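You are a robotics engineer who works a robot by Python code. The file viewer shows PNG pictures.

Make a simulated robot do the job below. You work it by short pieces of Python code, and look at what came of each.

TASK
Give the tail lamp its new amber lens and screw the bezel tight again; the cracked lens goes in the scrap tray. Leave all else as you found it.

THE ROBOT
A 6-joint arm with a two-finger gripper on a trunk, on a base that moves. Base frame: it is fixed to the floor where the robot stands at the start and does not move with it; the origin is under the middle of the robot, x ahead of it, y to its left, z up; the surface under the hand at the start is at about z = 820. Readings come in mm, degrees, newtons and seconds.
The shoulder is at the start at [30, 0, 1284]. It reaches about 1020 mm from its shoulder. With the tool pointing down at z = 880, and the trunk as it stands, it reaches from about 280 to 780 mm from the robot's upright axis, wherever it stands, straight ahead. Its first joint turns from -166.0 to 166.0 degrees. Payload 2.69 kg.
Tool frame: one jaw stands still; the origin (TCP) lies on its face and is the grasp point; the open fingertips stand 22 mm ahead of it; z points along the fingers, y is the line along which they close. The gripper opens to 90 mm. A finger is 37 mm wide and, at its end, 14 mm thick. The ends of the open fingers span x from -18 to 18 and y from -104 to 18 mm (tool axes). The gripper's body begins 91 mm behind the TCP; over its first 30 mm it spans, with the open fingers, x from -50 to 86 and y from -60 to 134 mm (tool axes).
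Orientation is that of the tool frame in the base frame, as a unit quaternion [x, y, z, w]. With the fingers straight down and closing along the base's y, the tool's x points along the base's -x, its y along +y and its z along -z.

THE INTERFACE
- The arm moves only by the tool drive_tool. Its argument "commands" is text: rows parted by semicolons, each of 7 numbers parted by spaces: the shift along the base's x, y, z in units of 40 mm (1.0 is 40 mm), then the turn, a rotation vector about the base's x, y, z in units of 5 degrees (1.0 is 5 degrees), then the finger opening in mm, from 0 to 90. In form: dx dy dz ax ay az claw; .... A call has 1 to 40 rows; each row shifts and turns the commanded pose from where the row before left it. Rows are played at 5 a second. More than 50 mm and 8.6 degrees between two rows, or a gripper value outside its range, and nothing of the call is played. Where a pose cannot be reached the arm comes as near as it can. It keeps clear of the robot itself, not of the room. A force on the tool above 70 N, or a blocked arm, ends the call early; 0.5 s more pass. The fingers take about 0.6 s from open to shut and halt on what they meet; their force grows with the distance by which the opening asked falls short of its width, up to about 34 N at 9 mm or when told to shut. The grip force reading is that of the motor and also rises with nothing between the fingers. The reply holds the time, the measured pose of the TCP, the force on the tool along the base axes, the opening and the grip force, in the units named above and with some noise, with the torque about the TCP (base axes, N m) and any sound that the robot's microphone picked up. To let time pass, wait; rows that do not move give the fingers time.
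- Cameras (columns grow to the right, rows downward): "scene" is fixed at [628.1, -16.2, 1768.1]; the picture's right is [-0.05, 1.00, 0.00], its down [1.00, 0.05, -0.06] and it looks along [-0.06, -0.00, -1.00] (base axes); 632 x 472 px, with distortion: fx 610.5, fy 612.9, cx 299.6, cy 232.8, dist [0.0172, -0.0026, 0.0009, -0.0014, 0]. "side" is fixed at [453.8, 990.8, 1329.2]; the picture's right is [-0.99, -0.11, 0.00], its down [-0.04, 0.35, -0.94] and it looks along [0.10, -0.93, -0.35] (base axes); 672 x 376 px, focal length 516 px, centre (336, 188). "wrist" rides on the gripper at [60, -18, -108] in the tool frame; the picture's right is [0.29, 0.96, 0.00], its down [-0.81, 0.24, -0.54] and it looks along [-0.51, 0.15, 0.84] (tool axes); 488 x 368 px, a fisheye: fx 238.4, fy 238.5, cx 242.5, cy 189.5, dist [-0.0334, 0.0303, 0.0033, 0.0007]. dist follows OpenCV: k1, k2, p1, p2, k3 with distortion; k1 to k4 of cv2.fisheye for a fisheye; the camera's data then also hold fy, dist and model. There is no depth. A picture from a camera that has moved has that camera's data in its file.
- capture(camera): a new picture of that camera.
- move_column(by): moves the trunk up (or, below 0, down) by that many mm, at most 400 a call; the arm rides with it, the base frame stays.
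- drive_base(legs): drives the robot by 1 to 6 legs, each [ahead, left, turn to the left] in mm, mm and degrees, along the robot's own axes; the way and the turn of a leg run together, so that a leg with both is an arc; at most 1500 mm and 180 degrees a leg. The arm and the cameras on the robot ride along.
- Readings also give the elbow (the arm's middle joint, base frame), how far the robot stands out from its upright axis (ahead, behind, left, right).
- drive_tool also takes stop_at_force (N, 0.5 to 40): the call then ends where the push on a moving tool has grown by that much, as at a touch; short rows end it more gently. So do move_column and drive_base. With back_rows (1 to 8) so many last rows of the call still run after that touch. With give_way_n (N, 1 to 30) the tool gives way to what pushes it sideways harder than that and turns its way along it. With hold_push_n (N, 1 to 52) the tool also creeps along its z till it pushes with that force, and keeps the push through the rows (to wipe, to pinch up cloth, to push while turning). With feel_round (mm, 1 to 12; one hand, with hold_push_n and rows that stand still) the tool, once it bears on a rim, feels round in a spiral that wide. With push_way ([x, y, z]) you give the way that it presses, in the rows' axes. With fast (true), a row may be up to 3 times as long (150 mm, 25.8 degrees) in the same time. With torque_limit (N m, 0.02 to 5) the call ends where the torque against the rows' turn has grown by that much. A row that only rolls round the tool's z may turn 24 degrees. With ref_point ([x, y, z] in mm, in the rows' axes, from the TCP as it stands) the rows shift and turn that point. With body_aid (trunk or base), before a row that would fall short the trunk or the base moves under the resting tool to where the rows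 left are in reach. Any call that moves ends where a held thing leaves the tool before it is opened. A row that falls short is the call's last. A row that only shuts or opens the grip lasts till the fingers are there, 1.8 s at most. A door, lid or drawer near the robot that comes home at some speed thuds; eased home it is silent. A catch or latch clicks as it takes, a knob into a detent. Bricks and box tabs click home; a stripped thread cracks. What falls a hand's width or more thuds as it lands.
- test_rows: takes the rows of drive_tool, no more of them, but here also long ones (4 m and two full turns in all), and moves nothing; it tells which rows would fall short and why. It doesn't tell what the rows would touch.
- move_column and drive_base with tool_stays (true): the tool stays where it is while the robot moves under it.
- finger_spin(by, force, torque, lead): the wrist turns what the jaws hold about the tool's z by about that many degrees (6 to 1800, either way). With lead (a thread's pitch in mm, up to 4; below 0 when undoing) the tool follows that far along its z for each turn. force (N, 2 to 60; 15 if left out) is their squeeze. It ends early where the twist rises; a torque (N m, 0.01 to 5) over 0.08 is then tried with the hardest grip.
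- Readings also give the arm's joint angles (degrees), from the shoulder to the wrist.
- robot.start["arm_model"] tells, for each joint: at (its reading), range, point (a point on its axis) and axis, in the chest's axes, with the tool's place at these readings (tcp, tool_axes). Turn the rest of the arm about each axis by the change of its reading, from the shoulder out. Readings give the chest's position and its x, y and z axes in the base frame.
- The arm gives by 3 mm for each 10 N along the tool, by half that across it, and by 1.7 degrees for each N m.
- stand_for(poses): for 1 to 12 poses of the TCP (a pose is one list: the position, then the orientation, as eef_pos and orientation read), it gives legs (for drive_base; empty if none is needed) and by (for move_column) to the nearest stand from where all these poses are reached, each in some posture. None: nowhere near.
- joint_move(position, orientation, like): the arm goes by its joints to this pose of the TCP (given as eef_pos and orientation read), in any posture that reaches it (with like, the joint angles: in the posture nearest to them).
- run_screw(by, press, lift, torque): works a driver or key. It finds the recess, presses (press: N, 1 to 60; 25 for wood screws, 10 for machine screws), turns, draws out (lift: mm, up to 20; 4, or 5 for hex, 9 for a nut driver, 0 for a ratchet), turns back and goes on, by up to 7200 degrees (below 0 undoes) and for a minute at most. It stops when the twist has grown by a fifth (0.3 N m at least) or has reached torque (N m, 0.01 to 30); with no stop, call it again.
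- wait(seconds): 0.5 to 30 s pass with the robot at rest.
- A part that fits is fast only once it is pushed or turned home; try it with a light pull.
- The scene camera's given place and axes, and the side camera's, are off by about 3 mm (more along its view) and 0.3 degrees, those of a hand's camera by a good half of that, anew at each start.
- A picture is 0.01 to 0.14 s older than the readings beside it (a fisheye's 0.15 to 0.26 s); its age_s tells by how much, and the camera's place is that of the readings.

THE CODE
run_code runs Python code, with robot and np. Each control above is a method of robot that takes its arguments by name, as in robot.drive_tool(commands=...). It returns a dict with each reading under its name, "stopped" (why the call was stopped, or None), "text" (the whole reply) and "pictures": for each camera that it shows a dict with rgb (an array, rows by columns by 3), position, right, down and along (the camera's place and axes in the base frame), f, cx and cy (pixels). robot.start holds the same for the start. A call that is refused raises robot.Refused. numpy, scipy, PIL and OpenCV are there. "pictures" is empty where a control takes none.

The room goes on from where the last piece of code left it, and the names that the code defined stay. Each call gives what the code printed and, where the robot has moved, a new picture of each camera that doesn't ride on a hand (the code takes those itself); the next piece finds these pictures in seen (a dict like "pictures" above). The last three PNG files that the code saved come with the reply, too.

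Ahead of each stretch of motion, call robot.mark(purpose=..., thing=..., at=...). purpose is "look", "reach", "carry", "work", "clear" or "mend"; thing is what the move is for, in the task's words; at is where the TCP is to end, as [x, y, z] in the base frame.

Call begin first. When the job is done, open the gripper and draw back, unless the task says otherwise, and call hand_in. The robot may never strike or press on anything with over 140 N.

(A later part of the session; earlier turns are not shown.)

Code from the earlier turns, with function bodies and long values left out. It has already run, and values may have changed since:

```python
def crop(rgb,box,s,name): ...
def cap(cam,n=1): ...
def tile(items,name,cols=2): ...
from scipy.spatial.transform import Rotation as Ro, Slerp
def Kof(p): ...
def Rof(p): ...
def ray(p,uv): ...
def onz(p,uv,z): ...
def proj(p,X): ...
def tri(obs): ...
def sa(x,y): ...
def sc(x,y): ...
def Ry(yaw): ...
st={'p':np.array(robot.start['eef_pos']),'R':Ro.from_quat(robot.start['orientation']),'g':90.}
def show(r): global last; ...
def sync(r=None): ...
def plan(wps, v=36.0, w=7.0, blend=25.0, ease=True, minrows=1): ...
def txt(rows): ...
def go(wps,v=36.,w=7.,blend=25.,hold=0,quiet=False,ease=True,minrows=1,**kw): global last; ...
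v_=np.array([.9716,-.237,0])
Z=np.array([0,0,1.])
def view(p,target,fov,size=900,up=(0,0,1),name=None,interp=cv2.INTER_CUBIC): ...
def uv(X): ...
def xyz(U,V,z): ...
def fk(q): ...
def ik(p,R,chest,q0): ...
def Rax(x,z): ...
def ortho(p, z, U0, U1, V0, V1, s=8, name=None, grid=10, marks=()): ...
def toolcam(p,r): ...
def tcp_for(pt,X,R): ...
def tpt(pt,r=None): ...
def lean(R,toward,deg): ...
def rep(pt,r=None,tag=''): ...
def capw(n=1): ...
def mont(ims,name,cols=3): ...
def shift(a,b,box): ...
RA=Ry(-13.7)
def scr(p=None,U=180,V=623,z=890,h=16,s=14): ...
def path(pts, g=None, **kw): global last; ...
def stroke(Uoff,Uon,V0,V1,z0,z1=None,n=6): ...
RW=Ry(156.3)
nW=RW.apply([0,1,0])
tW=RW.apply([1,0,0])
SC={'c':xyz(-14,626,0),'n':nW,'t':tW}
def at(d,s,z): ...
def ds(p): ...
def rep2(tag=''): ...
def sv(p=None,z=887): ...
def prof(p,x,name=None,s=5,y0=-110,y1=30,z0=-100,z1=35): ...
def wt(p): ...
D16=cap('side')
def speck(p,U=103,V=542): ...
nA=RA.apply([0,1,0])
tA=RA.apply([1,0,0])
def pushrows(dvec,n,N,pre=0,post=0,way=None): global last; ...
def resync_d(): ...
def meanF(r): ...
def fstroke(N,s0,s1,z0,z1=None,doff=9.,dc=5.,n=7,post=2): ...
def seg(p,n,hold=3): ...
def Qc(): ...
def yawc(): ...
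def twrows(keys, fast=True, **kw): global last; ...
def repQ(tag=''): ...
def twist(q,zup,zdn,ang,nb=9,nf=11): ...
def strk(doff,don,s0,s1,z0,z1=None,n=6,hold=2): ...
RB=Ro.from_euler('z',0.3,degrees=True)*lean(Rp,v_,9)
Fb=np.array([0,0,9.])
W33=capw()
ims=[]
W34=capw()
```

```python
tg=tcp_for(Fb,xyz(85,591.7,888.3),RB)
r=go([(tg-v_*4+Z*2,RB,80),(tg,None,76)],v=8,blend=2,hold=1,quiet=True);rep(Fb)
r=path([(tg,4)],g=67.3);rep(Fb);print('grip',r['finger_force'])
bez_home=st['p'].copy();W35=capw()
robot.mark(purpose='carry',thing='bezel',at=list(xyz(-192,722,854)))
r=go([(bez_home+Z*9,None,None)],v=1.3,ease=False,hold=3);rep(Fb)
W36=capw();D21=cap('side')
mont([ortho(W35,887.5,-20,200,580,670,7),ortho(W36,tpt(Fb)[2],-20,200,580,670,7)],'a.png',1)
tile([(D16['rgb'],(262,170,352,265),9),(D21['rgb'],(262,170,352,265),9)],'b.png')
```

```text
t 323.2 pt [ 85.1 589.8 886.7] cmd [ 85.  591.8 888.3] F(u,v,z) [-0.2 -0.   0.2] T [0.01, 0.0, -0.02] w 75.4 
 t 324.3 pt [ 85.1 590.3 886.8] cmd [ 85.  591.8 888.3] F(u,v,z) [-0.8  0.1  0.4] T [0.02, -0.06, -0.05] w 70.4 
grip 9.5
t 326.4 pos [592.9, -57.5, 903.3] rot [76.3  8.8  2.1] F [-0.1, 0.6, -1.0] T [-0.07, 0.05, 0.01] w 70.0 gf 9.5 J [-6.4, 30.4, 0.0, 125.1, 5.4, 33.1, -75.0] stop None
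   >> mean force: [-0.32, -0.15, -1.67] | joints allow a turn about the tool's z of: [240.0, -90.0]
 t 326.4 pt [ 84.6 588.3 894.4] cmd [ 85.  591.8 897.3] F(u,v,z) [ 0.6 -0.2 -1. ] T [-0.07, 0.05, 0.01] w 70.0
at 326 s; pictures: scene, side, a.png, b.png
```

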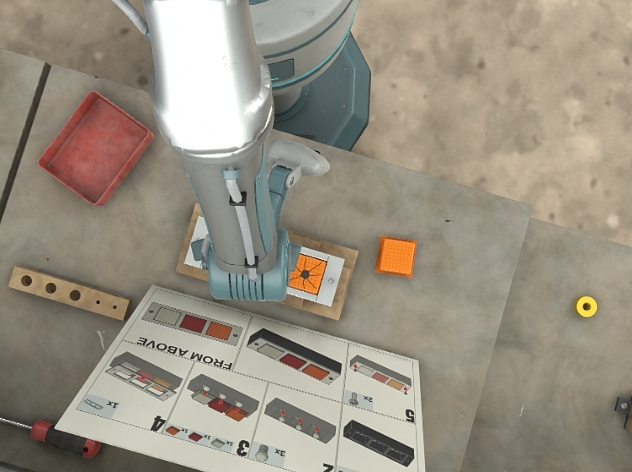

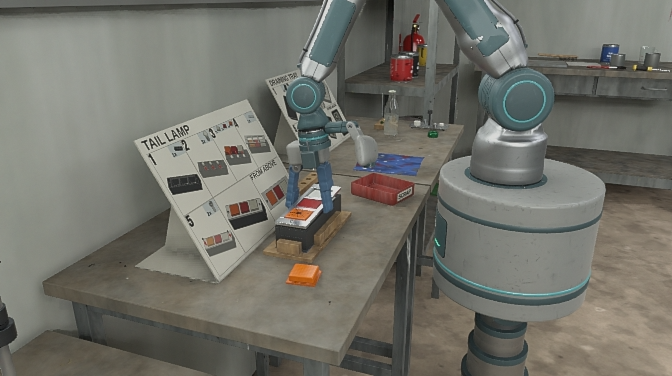

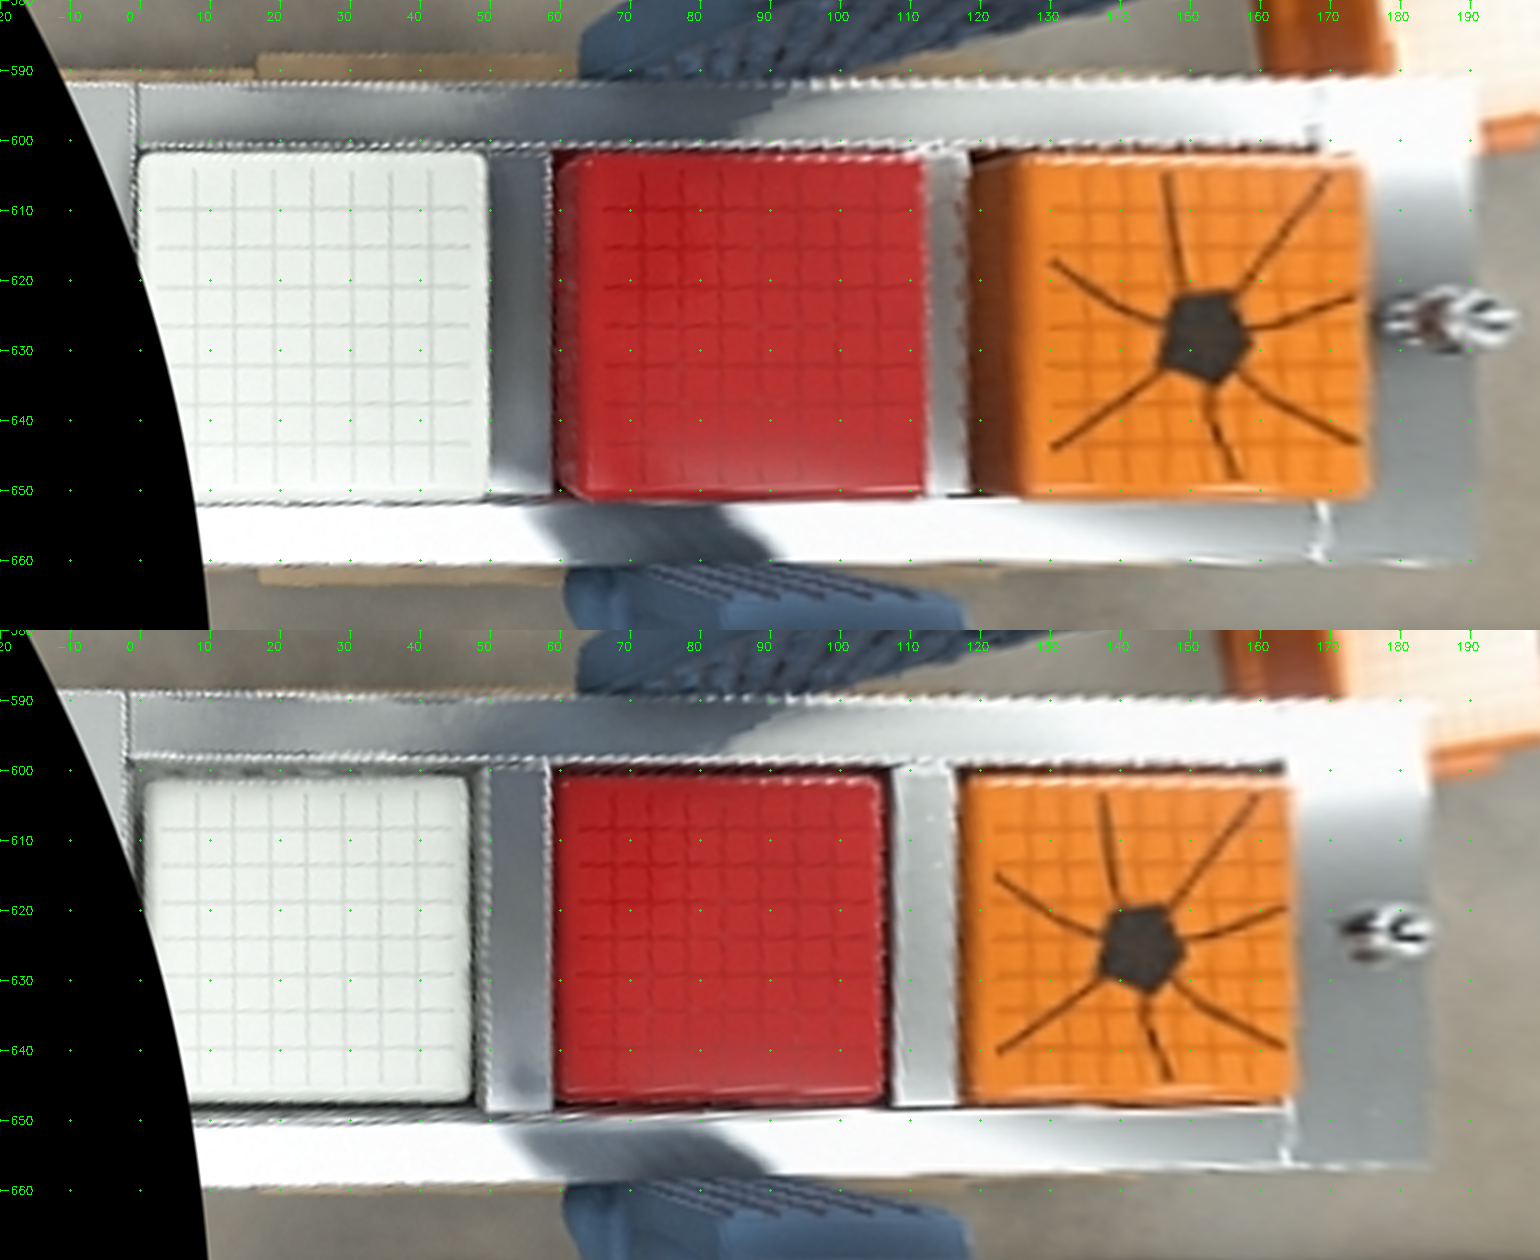

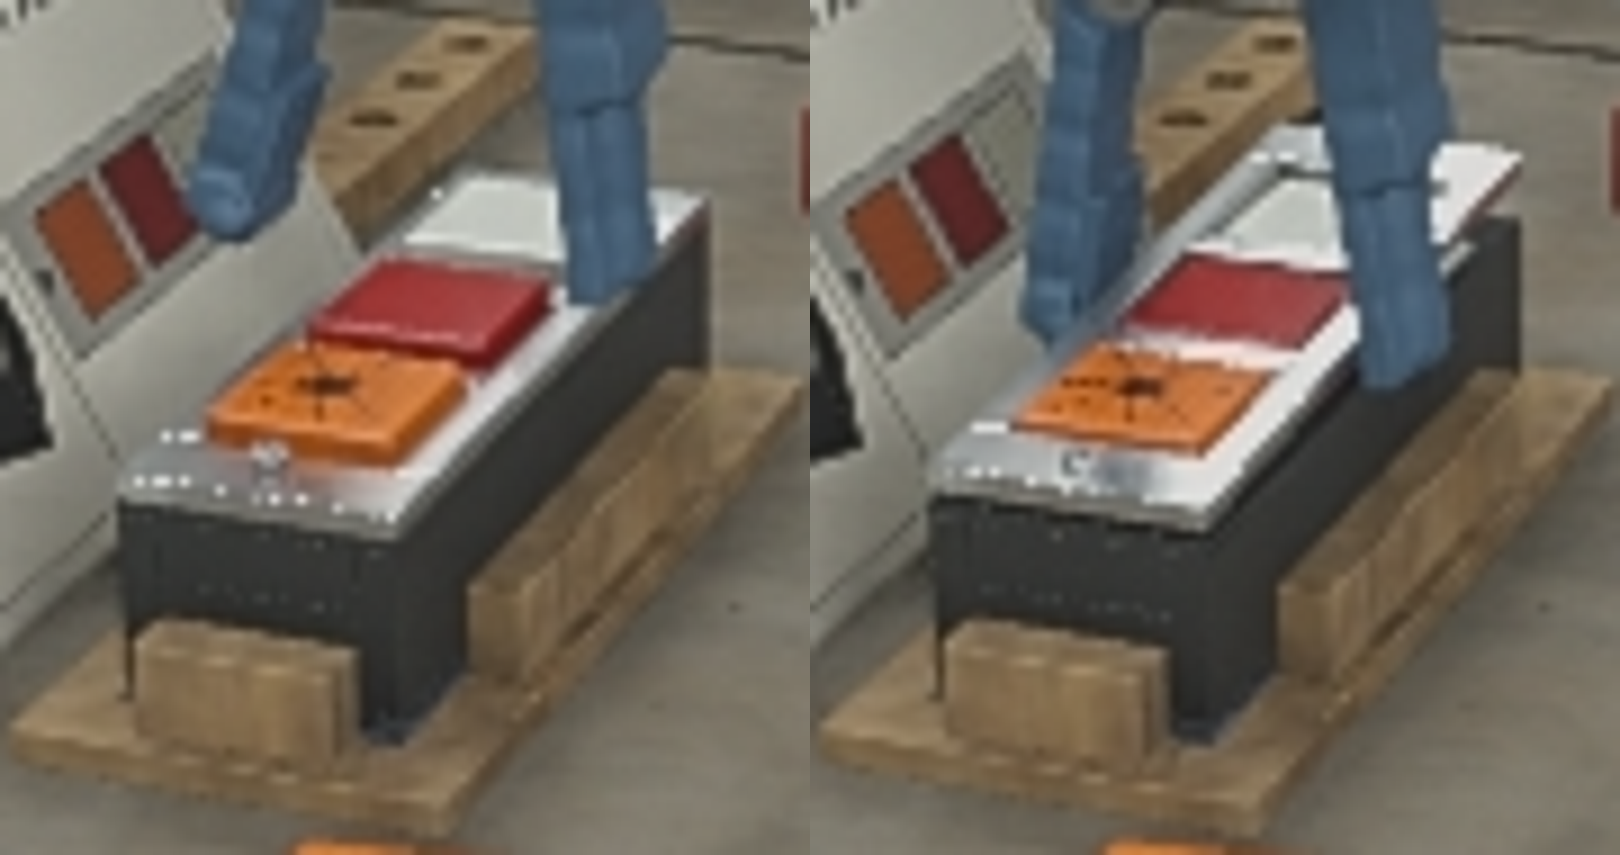

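```python
r=path([(st['p'],3)],g=61);print('grip',r['finger_force'])
RB2=Ro.from_rotvec(v_*2.5,degrees=True)*RB
c=st['p']+st['R'].apply(Fb)
r=go([(tcp_for(Fb,c+Z*3,RB2),RB2,None)],v=1,w=.5,ease=False,hold=3);rep(Fb)
W37=capw();D22=cap('side')
tile([(D21['rgb'],(262,170,352,265),9),(D22['rgb'],(262,170,352,265),9)],'b.png')
```

```text
grip 32.0
t 329.5 pos [592.8, -59.4, 906.0] rot [76.2  8.4  4.2] F [0.4, 1.0, -3.2] T [-0.2, 0.15, 0.0] w 69.8 gf 31.6 J [-5.0, 29.8, 0.0, 125.6, 8.9, 32.8, -79.7] stop None
   >> mean force: [-0.05, -0.33, -2.6] | joints allow a turn about the tool's z of: [250.0, -90.0]
 t 329.5 pt [ 83.1 588.6 897.1] cmd [ 85.  591.8 900.3] F(u,v,z) [ 1.1  0.2 -3.2] T [-0.2, 0.15, 0.0] w 69.8
at 330 s; pictures: scene, side, b.png
```

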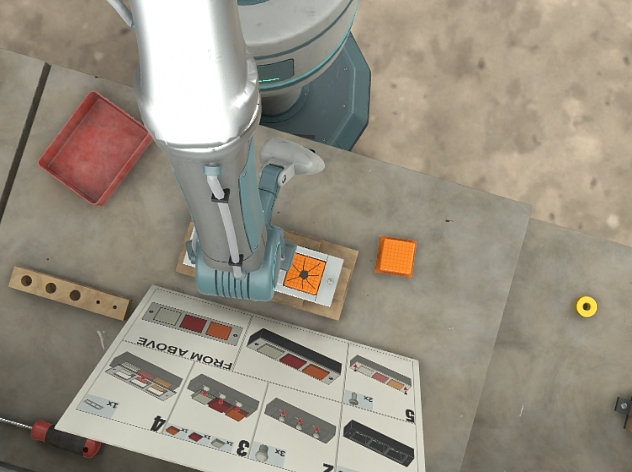

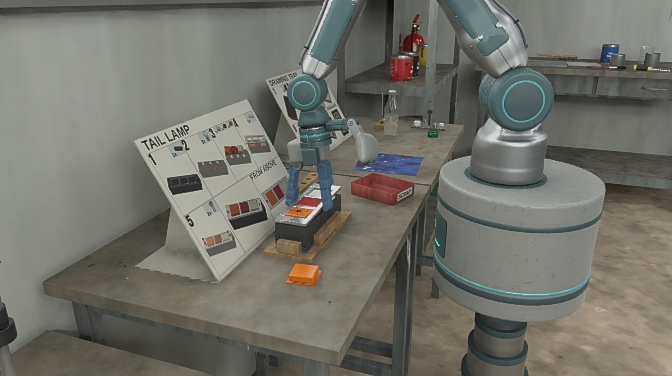

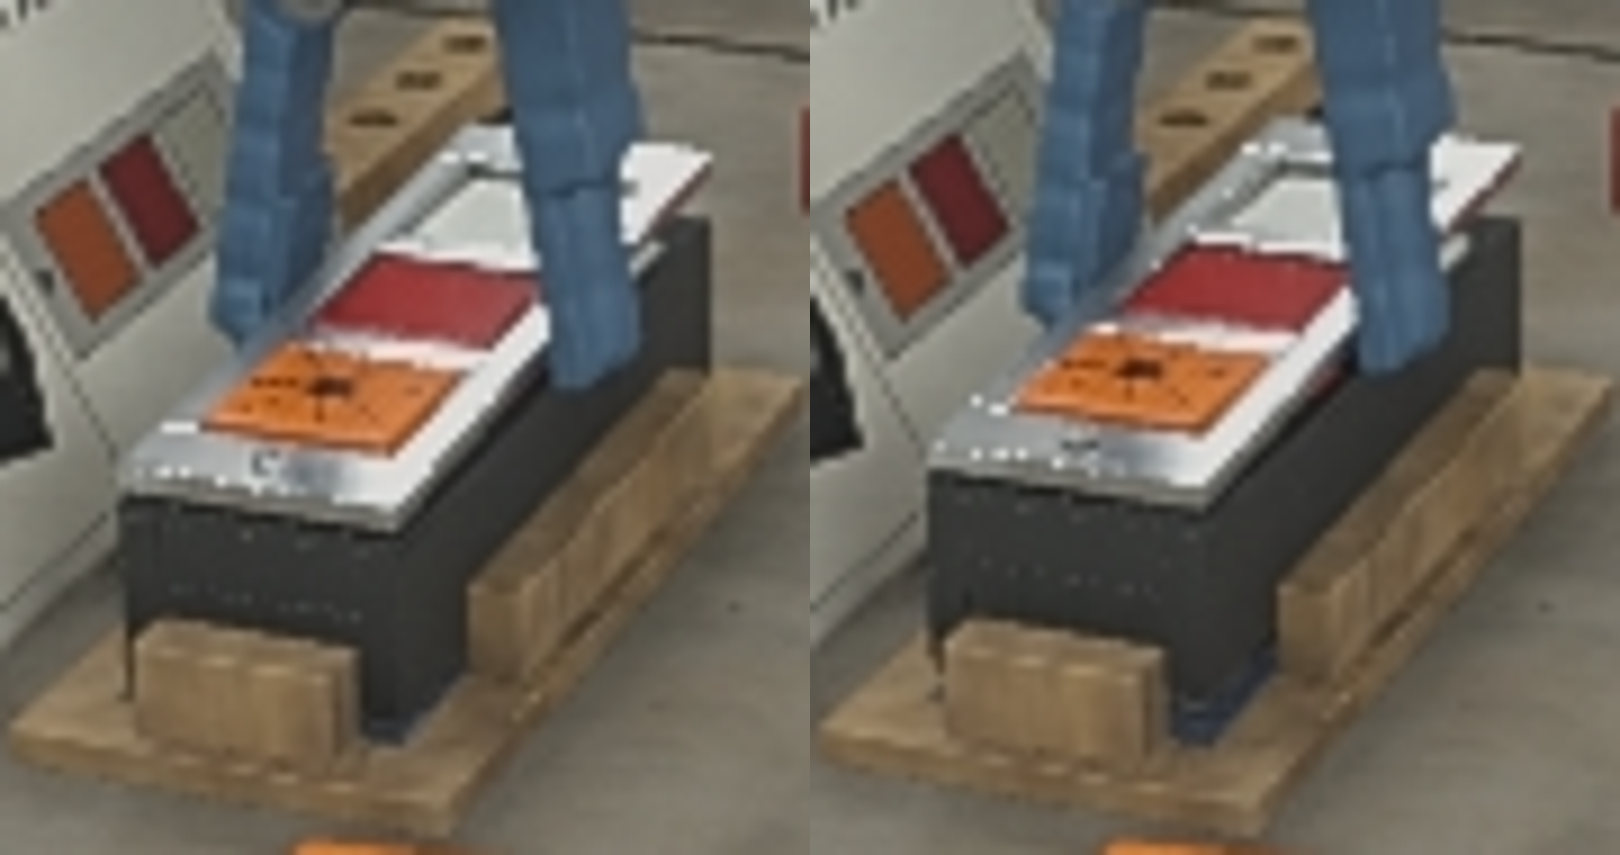

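```python
robot.mark(purpose='mend',thing='bezel',at=list(bez_home))
r=go([(bez_home+Z*8+v_*1.2,RB,None)],v=1.2,w=.6,ease=False,hold=1,quiet=True);rep(Fb)
r=path([(st['p'],3)],g=67.5);rep(Fb)
Ws=[capw()];Ds=[]
r=path([(bez_home+Z*4+v_*1.2,4),(bez_home+Z*4+v_*1.2,3)]);rep(Fb);print(r.get('mean force'));Ds.append(cap('side'));Ws.append(capw())
if r['mean force'][2]<3:
    r=path([(bez_home-Z*0.5+v_*1,4),(bez_home-Z*.5+v_*1,3)]);rep(Fb);print(r.get('mean force'));Ds.append(cap('side'));Ws.append(capw())
tile([(d['rgb'],(262,170,352,265),9) for d in Ds],'b.png',2)
ortho(Ws[-1],tpt(Fb)[2],-20,200,580,670,7,'a.png');
```

```text
t 331.0 pt [ 83.4 590.2 895. ] cmd [ 85.  593.  896.3] F(u,v,z) [-1.1  0.2 -0.1] T [0.06, 0.02, -0.03] w 69.8 
 t 331.8 pt [ 83.7 589.9 894.8] cmd [ 85.  593.  896.3] F(u,v,z) [-0.4  0.6 -0.2] T [0.07, -0.01, 0.0] w 70.1 
 t 333.3 pt [ 84.  590.6 890.5] cmd [ 85.  593.  892.3] F(u,v,z) [-0.4 -0.5  1.2] T [0.13, 0.01, 0.01] w 70.1 
[-0.73, -0.48, 1.07]
 t 334.8 pt [ 84.9 590.4 887.7] cmd [ 85.  592.8 887.8] F(u,v,z) [ 0.2 -1.5  1.8] T [0.14, -0.08, -0.04] w 70.1 
[-0.82, -0.24, 1.6]
at 335 s; pictures: scene, side, b.png, a.png
```

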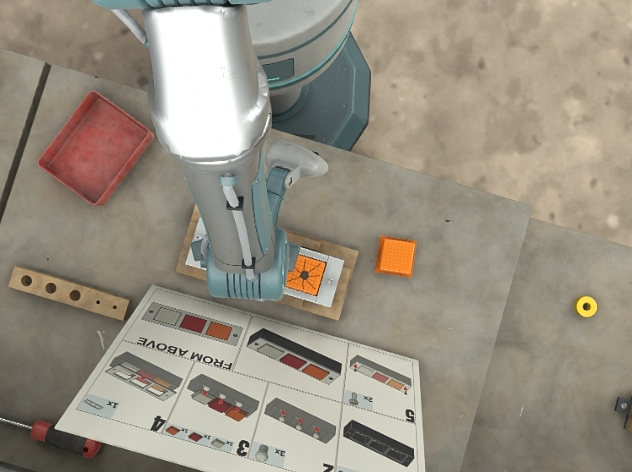

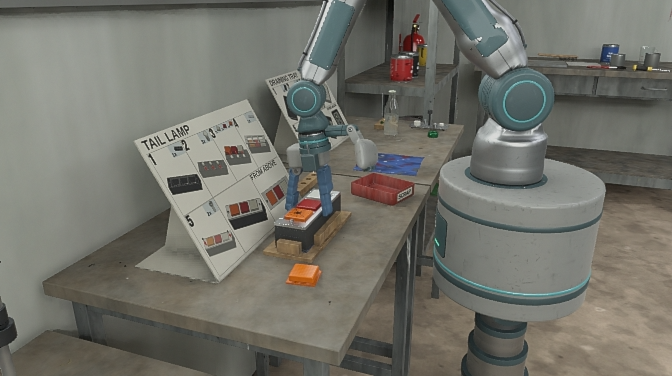

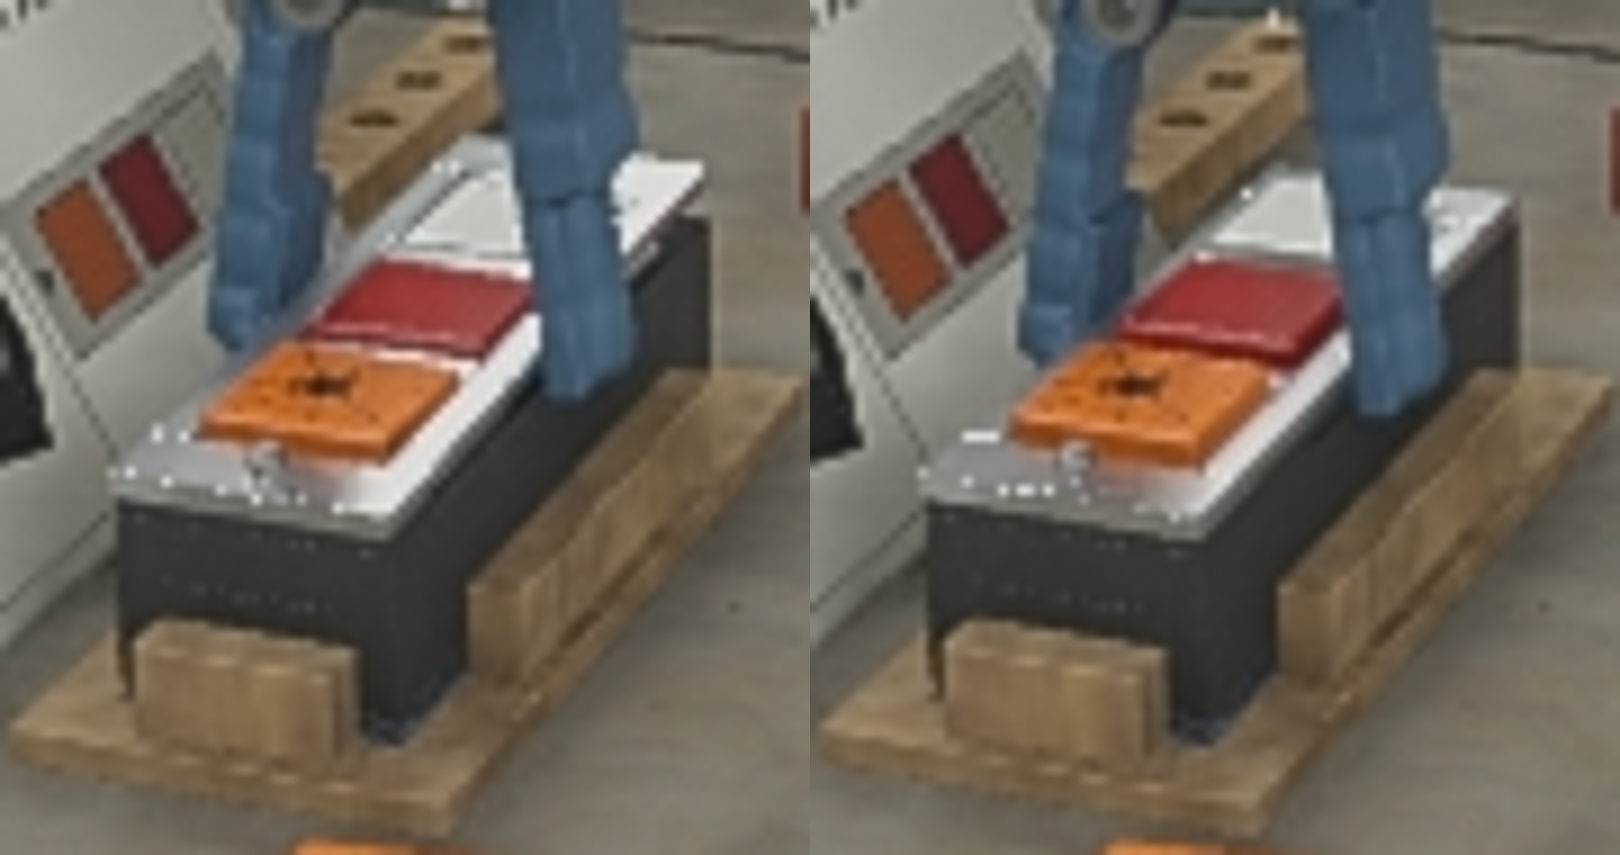

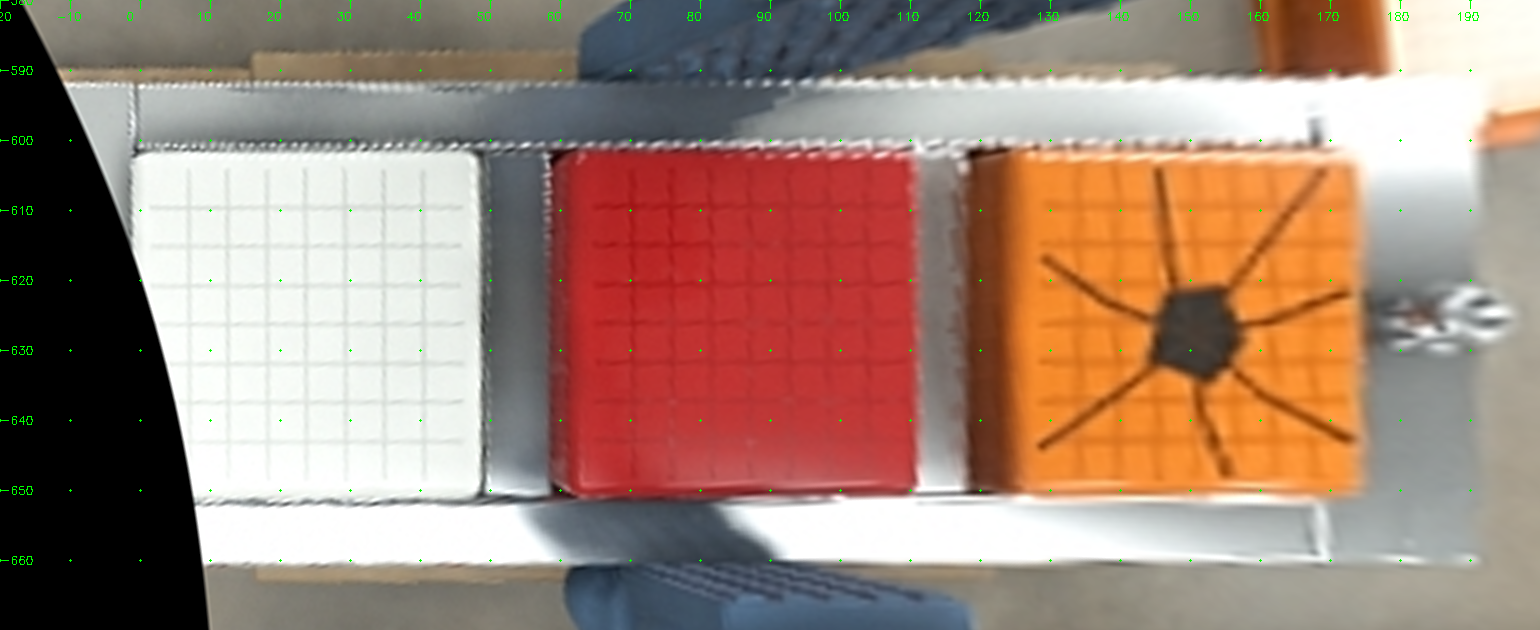

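```python
r=path([(st['p']-Z*.5,2)],g=78)
SC.update(c=xyz(-13,626.5,0),n=nW,t=tW)
robot.mark(purpose='reach',thing='bezel screw at the white end',at=list(at(8,-10,892)))
r=go([(st['p']-v_*4,None,80),(st['p']-v_*4+Z*42,None,78),(at(6,-10,916),Ry(148),22),(at(9,-10,892.5),RW,20)],v=20,w=8.4,blend=4,hold=2);rep2()
W38=capw();mont([sv(W38,887)],'a.png',1)
```

```text
t 339.5 pos [591.3, -165.0, 913.4] rot [155.9   0.2   0.2] F [0.8, 0.0, 1.0] T [-0.02, 0.03, 0.01] w 19.4 gf 0.0 J [7.5, 25.8, 0.0, 131.2, 0.8, 23.0, -164.6] stop None
   >> mean force: [-0.13, 0.04, 0.13] | joints allow a turn about the tool's z of: [330.0, -10.0]
 t 339.5 d,s,z [  9.3 -11.7 891.4] cmd [  9.  -10.  892.5] F n,t,z [-0.3  0.7  1. ] w 19.4
at 340 s; pictures: scene, side, a.png
```

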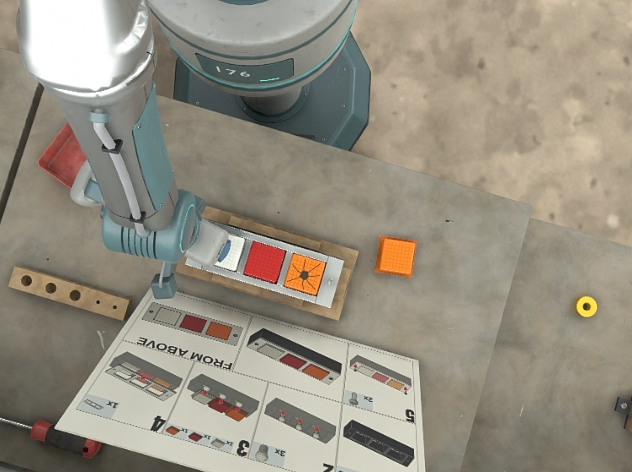

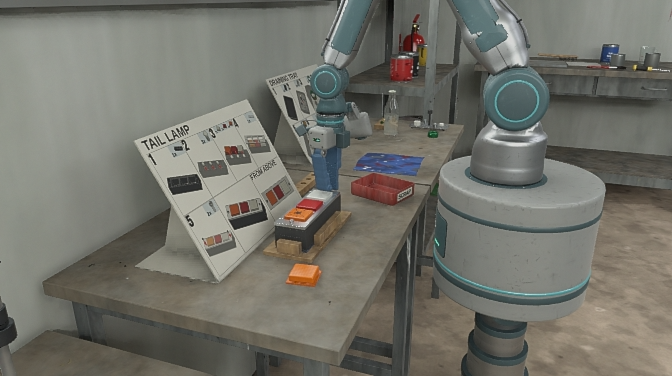

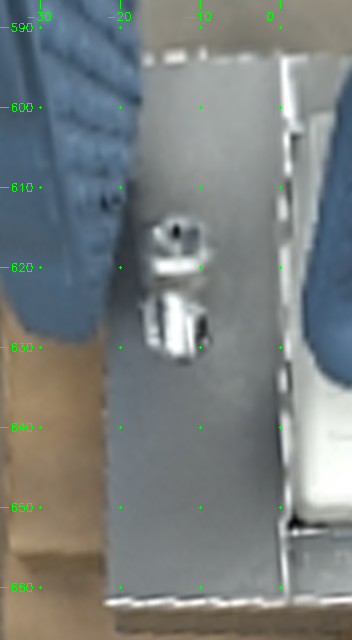

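```python
D23=cap('side')
mont([view(W38,xyz(-13,625,893),14,700)['rgb'],view(D23,xyz(-17,621,893),3,700)['rgb']],'a.png',2)
print(uv(W38['position']))
```

```text
[ -13.5  676.3 1021.2]
at 340 s; pictures: a.png
```

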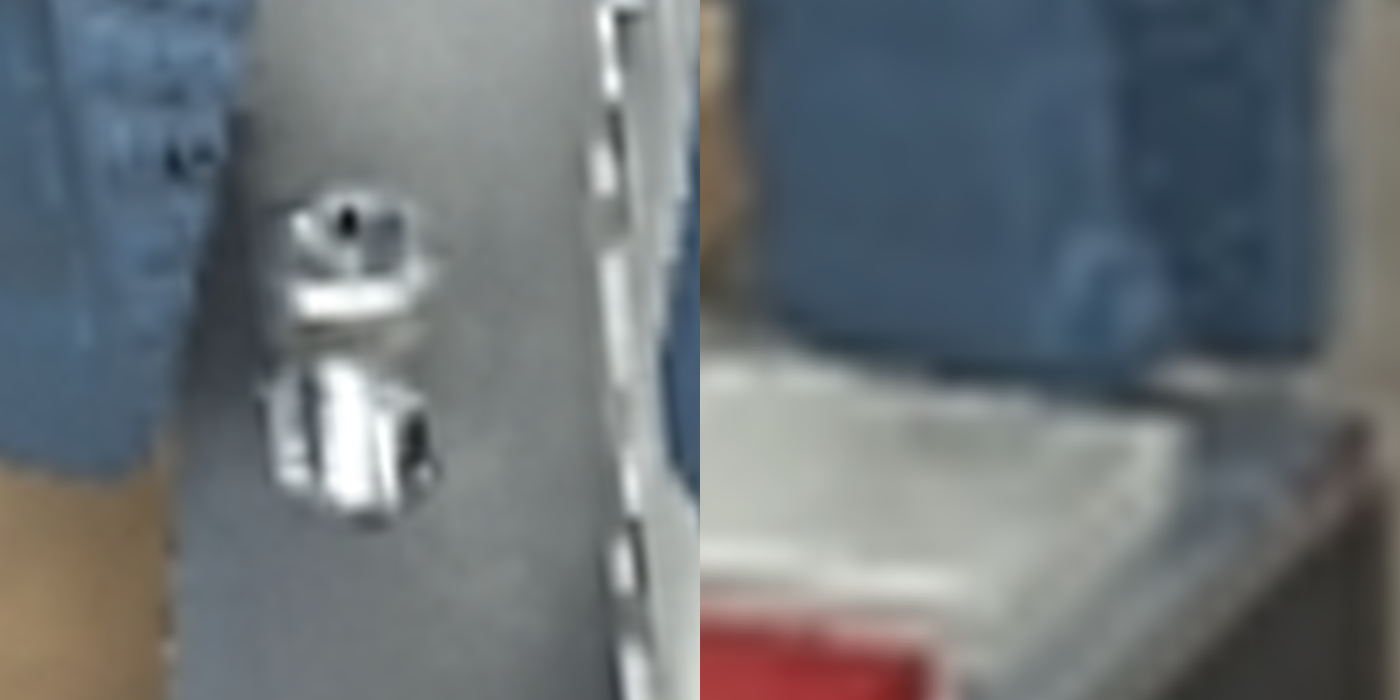

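```python
p_up=at(11,-10,925)
SC.update(c=xyz(182,623,0),n=nA,t=tA)
robot.mark(purpose='reach',thing='bezel screw at the amber end',at=list(at(9,-11,892)))
r=go([(p_up-Z*28,None,None),(p_up,None,None)],v=8,blend=2,quiet=True)
r=go([(at(7,-11,916),Ry(-5),20),(at(10,-11,893),RA,20)],v=20,w=8.4,blend=4,hold=2);rep2()
W39=capw();D24=cap('side');S8=cap('scene')
mont([sv(W39,888),view(D24,xyz(-17,621,893),3,640)['rgb'],ortho(S8,888,-45,10,590,645,11)],'a.png',3)
```

```text
t 347.2 pos [657.6, 35.5, 914.2] rot [-13.9   0.1  -0.6] F [-0.8, -0.1, 0.7] T [-0.01, 0.04, 0.01] w 19.4 gf 0.0 J [-18.5, 32.9, 0.0, 116.2, -0.9, 31.1, 32.8] stop None
   >> mean force: [0.29, 0.13, -0.07] | joints allow a turn about the tool's z of: [140.0, -200.0]
 t 347.2 d,s,z [  8.1  -7.4 892.2] cmd [ 10. -11. 893.] F n,t,z [-0.3  0.8  0.7] w 19.4
at 347 s; pictures: scene, side, a.png
```

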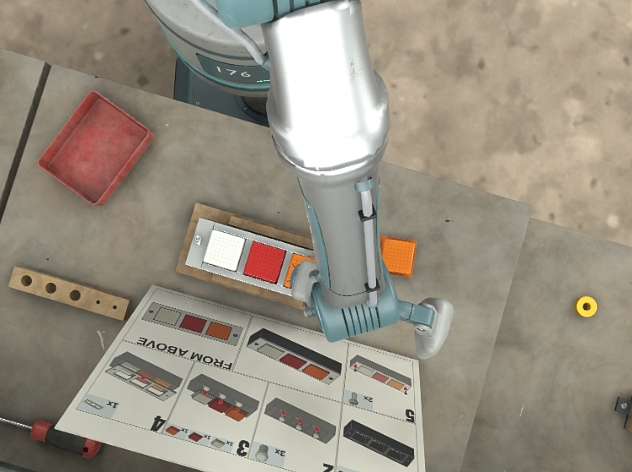

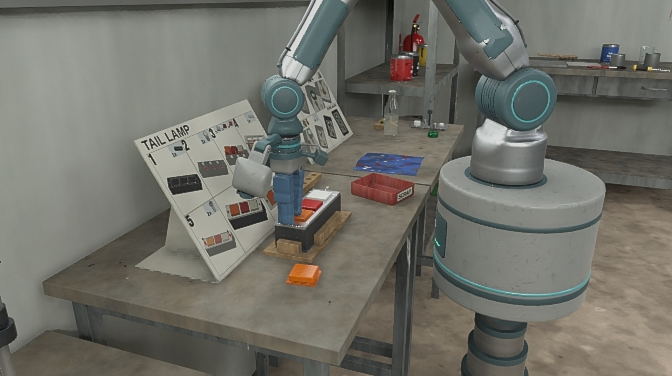

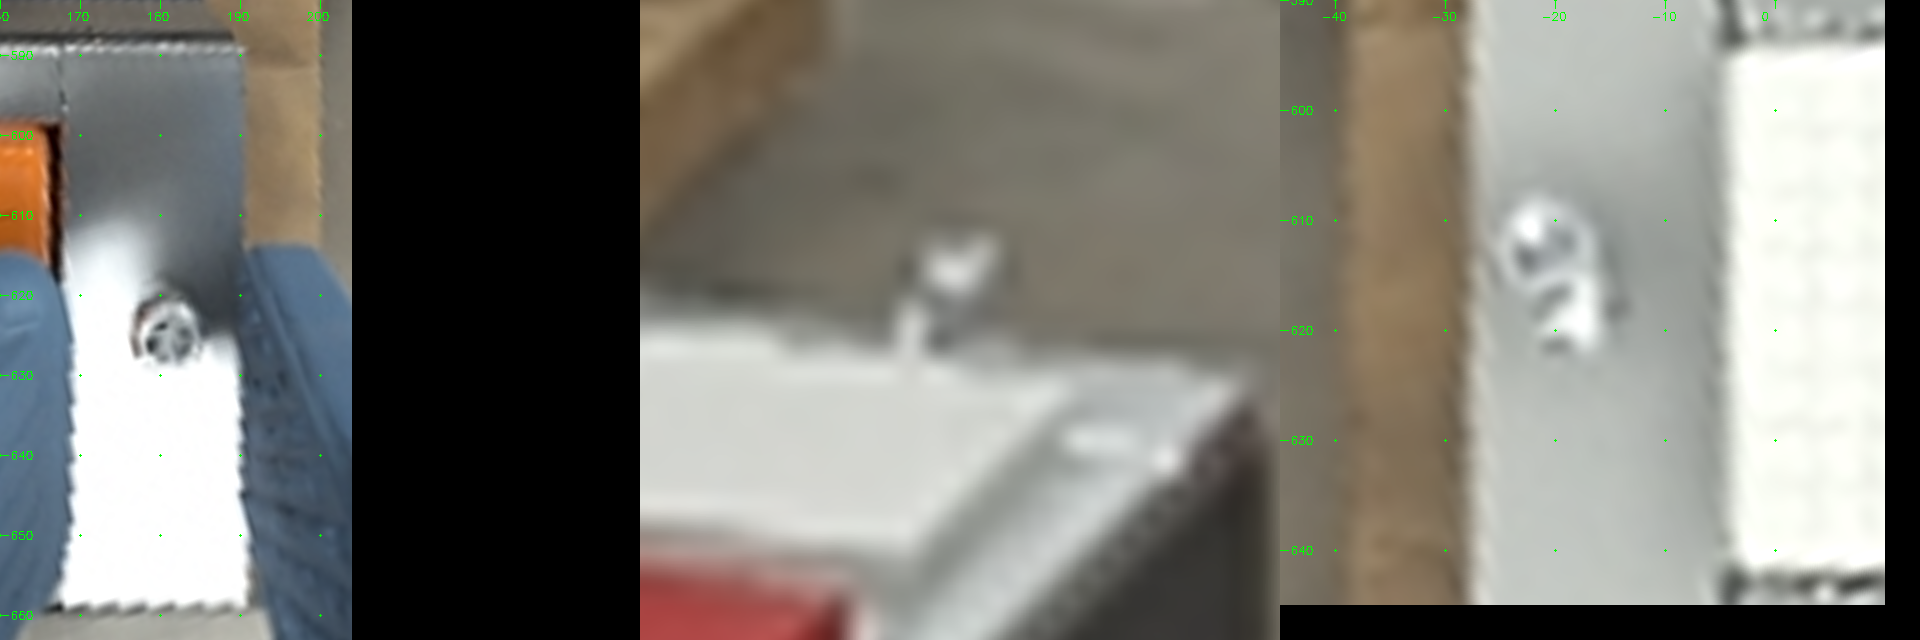

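```python
SC.update(c=xyz(180.8,622.3,0))
robot.mark(purpose='work',thing='bezel screw at the amber end',at=list(at(5,8,892)))
r=seg(at(2.6,-13,892.5),5,hold=2)
for s in(-8,-3,2):
    r=seg(at(2.6,s,892.5),4);f=meanF(r)
    if f[0]<4 or abs(f[1])>0.42*f[0] or (s>-8 and abs(f[1])<1.3): break
D24=cap('side')
mont([sv(None,888),view(D24,xyz(-17,621,893),3,640)['rgb']],'a.png',2)
```

```text
t 348.7 [  4.7 -11.5 890. ] cmd [  2.6 -13.  892.5] F [11.83  3.19  0.13] T [0.25, 0.03, -0.14]
t 350.3 [  4.8  -7.5 890.3] cmd [  2.6  -8.  892.5] F [15.09 -2.03  0.63] T [0.3, -0.12, -0.15]
t 352.1 [  3.8  -1.1 891.1] cmd [  2.6  -3.  892.5] F [13.82 -1.1   1.23] T [0.28, -0.06, 0.0]
at 353 s; pictures: scene, side, a.png
```

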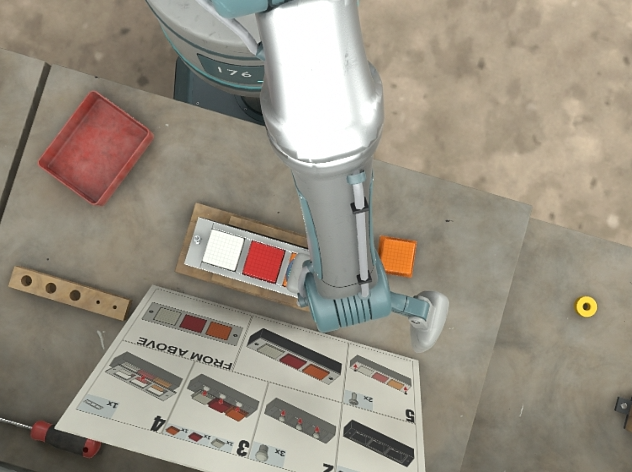

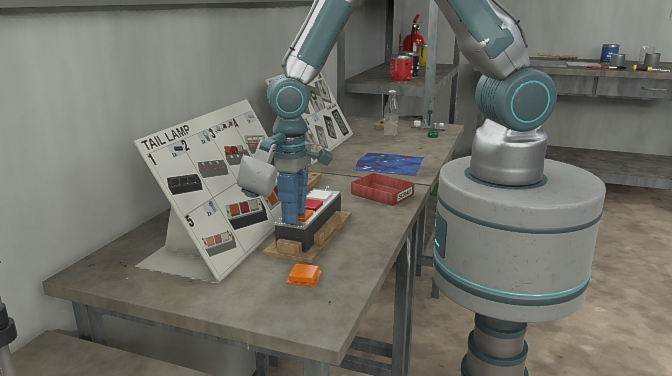

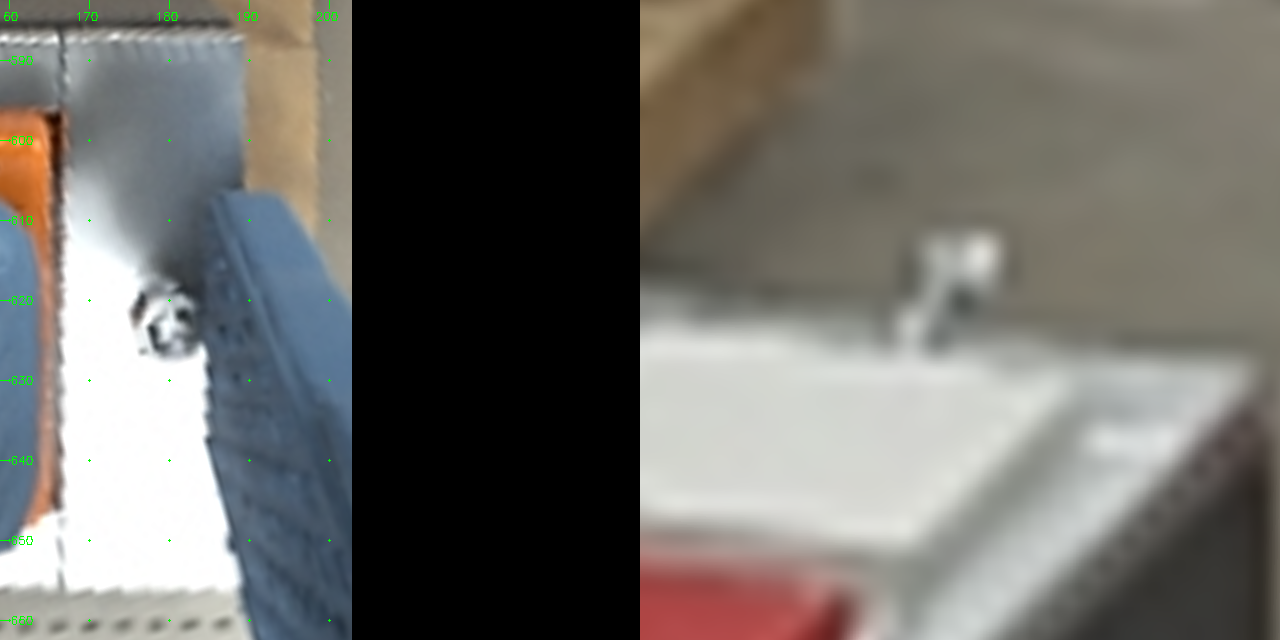

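```python
r=path([(at(3.8,3,892.5),3),(at(5.5,7,892.5),2),(at(8,10,892.5),2),(at(10.5,11.5,893),1)])
robot.mark(purpose='reach',thing='bezel',at=list(tcp_for(Fb,xyz(82,590,887.5),RB)))
r=go([(st['p']+Z*22,None,40),(tcp_for(Fb,xyz(90,584,927),RB),Ro.from_euler('z',-8,degrees=True)*RB,80),(tcp_for(Fb,xyz(82.5,584,908),RB),RB,81)],v=20,w=8.4,blend=8,hold=4);rep(Fb)
W40=capw()
mont([ortho(p,887.5,-20,200,580,670,7) for p in (W40,)],'a.png',1)
```

```text
t 358.4 pos [586.9, -60.7, 914.4] rot [76.2  8.6  2.1] F [0.3, 0.0, -0.6] T [0.01, -0.01, -0.01] w 79.3 gf 0.1 J [-6.1, 28.3, 0.0, 126.4, 5.5, 33.7, -75.3] stop None
   >> mean force: [0.09, -0.17, -0.13] | joints allow a turn about the tool's z of: [240.0, -90.0]
 t 358.4 pt [ 80.1 583.2 905.5] cmd [ 82.5 584.1 908. ] F(u,v,z) [ 0.1  0.3 -0.6] T [0.01, -0.01, -0.01] w 79.3
at 358 s; pictures: scene, side, a.png
```

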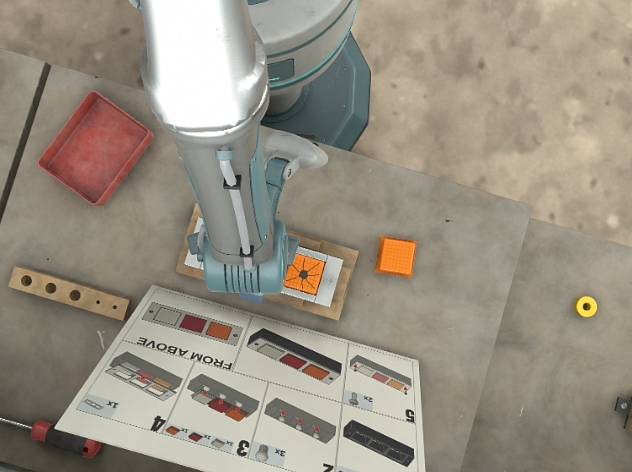

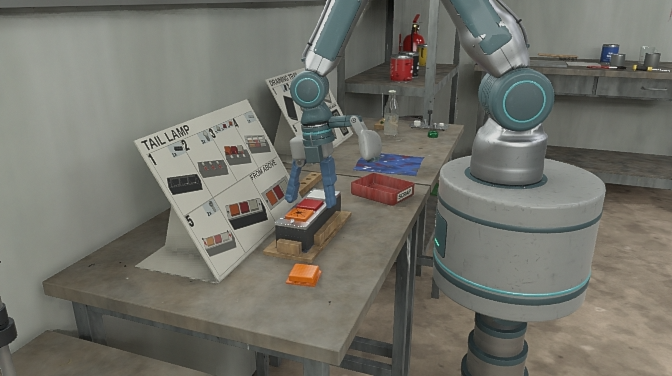

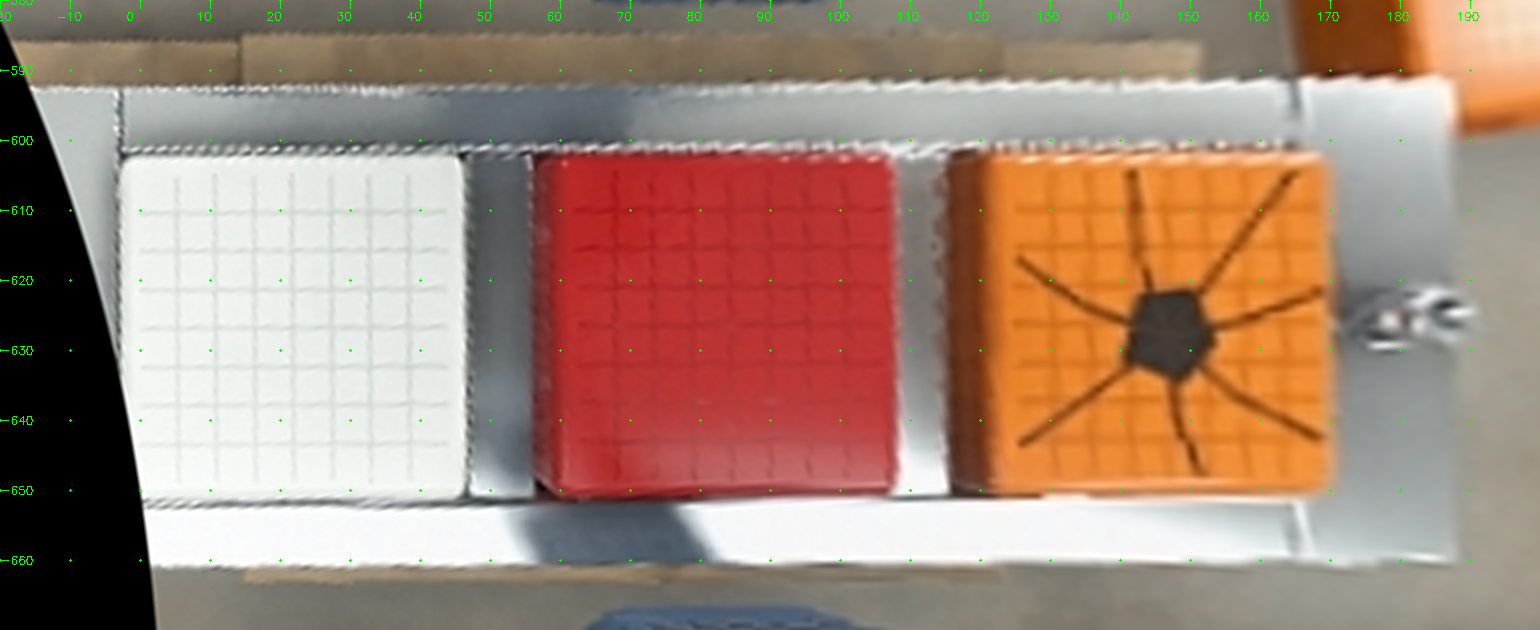

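```python
tg=tcp_for(Fb,xyz(83,591.6,889.3),RB)
r=go([(tg-v_*4+Z*2,RB,80),(tg,None,76)],v=8,blend=2,hold=1,quiet=True);rep(Fb)
r=path([(tg,2)],g=72);r=path([(tg,3)],g=67.3);rep(Fb);print('grip',r['finger_force'])
bez_home=st['p'].copy();W41=capw()
robot.mark(purpose='carry',thing='bezel',at=list(xyz(-192,722,854)))
r=go([(bez_home+Z*9,None,None)],v=1.3,ease=False,hold=3);rep(Fb)
if r['mean force'][2]>-1.3: r=go([(bez_home+Z*15,None,None)],v=1.5,ease=False,hold=3);rep(Fb)
W42=capw();D25=cap('side')
mont([ortho(W41,887.5,-20,200,580,670,7),ortho(W42,tpt(Fb)[2],-20,200,580,670,7)],'a.png',1)
tile([(D16['rgb'],(262,170,352,265),9),(D25['rgb'],(262,170,352,265),9)],'b.png')
```

```text
t 359.7 pt [ 80.5 591.4 888.3] cmd [ 83.  591.7 889.3] F(u,v,z) [ 1.7 -2.2  0.3] T [0.04, -0.01, 0.01] w 76.5 
 t 361.9 pt [ 80.4 591.7 888.2] cmd [ 83.  591.7 889.3] F(u,v,z) [-1.3  0.8 -0.1] T [0.08, -0.07, -0.01] w 69.7 
grip 9.1
t 364.1 pos [593.4, -61.2, 904.9] rot [76.3  8.7  2.2] F [0.7, -0.2, -1.0] T [0.0, 0.03, -0.01] w 69.7 gf 8.3 J [-6.0, 30.1, 0.0, 125.3, 5.5, 33.0, -75.6] stop None
   >> mean force: [-0.15, -0.01, -0.7] | joints allow a turn about the tool's z of: [240.0, -90.0]
 t 364.1 pt [ 81.2 589.6 896. ] cmd [ 83.  591.7 898.3] F(u,v,z) [-0.   0.7 -1. ] T [0.0, 0.03, -0.01] w 69.7 
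t 365.7 pos [594.6, -60.5, 911.4] rot [76.3  8.7  2.2] F [0.4, -0.1, -0.4] T [0.0, 0.03, 0.0] w 69.7 gf 8.6 J [-6.1, 29.3, 0.0, 125.3, 5.4, 33.8, -75.4] stop None
   >> mean force: [-0.27, -0.23, -0.71] | joints allow a turn about the tool's z of: [240.0, -90.0]
 t 365.7 pt [ 82.1 590.6 902.5] cmd [ 83.  591.7 904.3] F(u,v,z) [-0.   0.4 -0.4] T [0.0, 0.03, 0.0] w 69.7
at 366 s; pictures: scene, side, a.png, b.png
```

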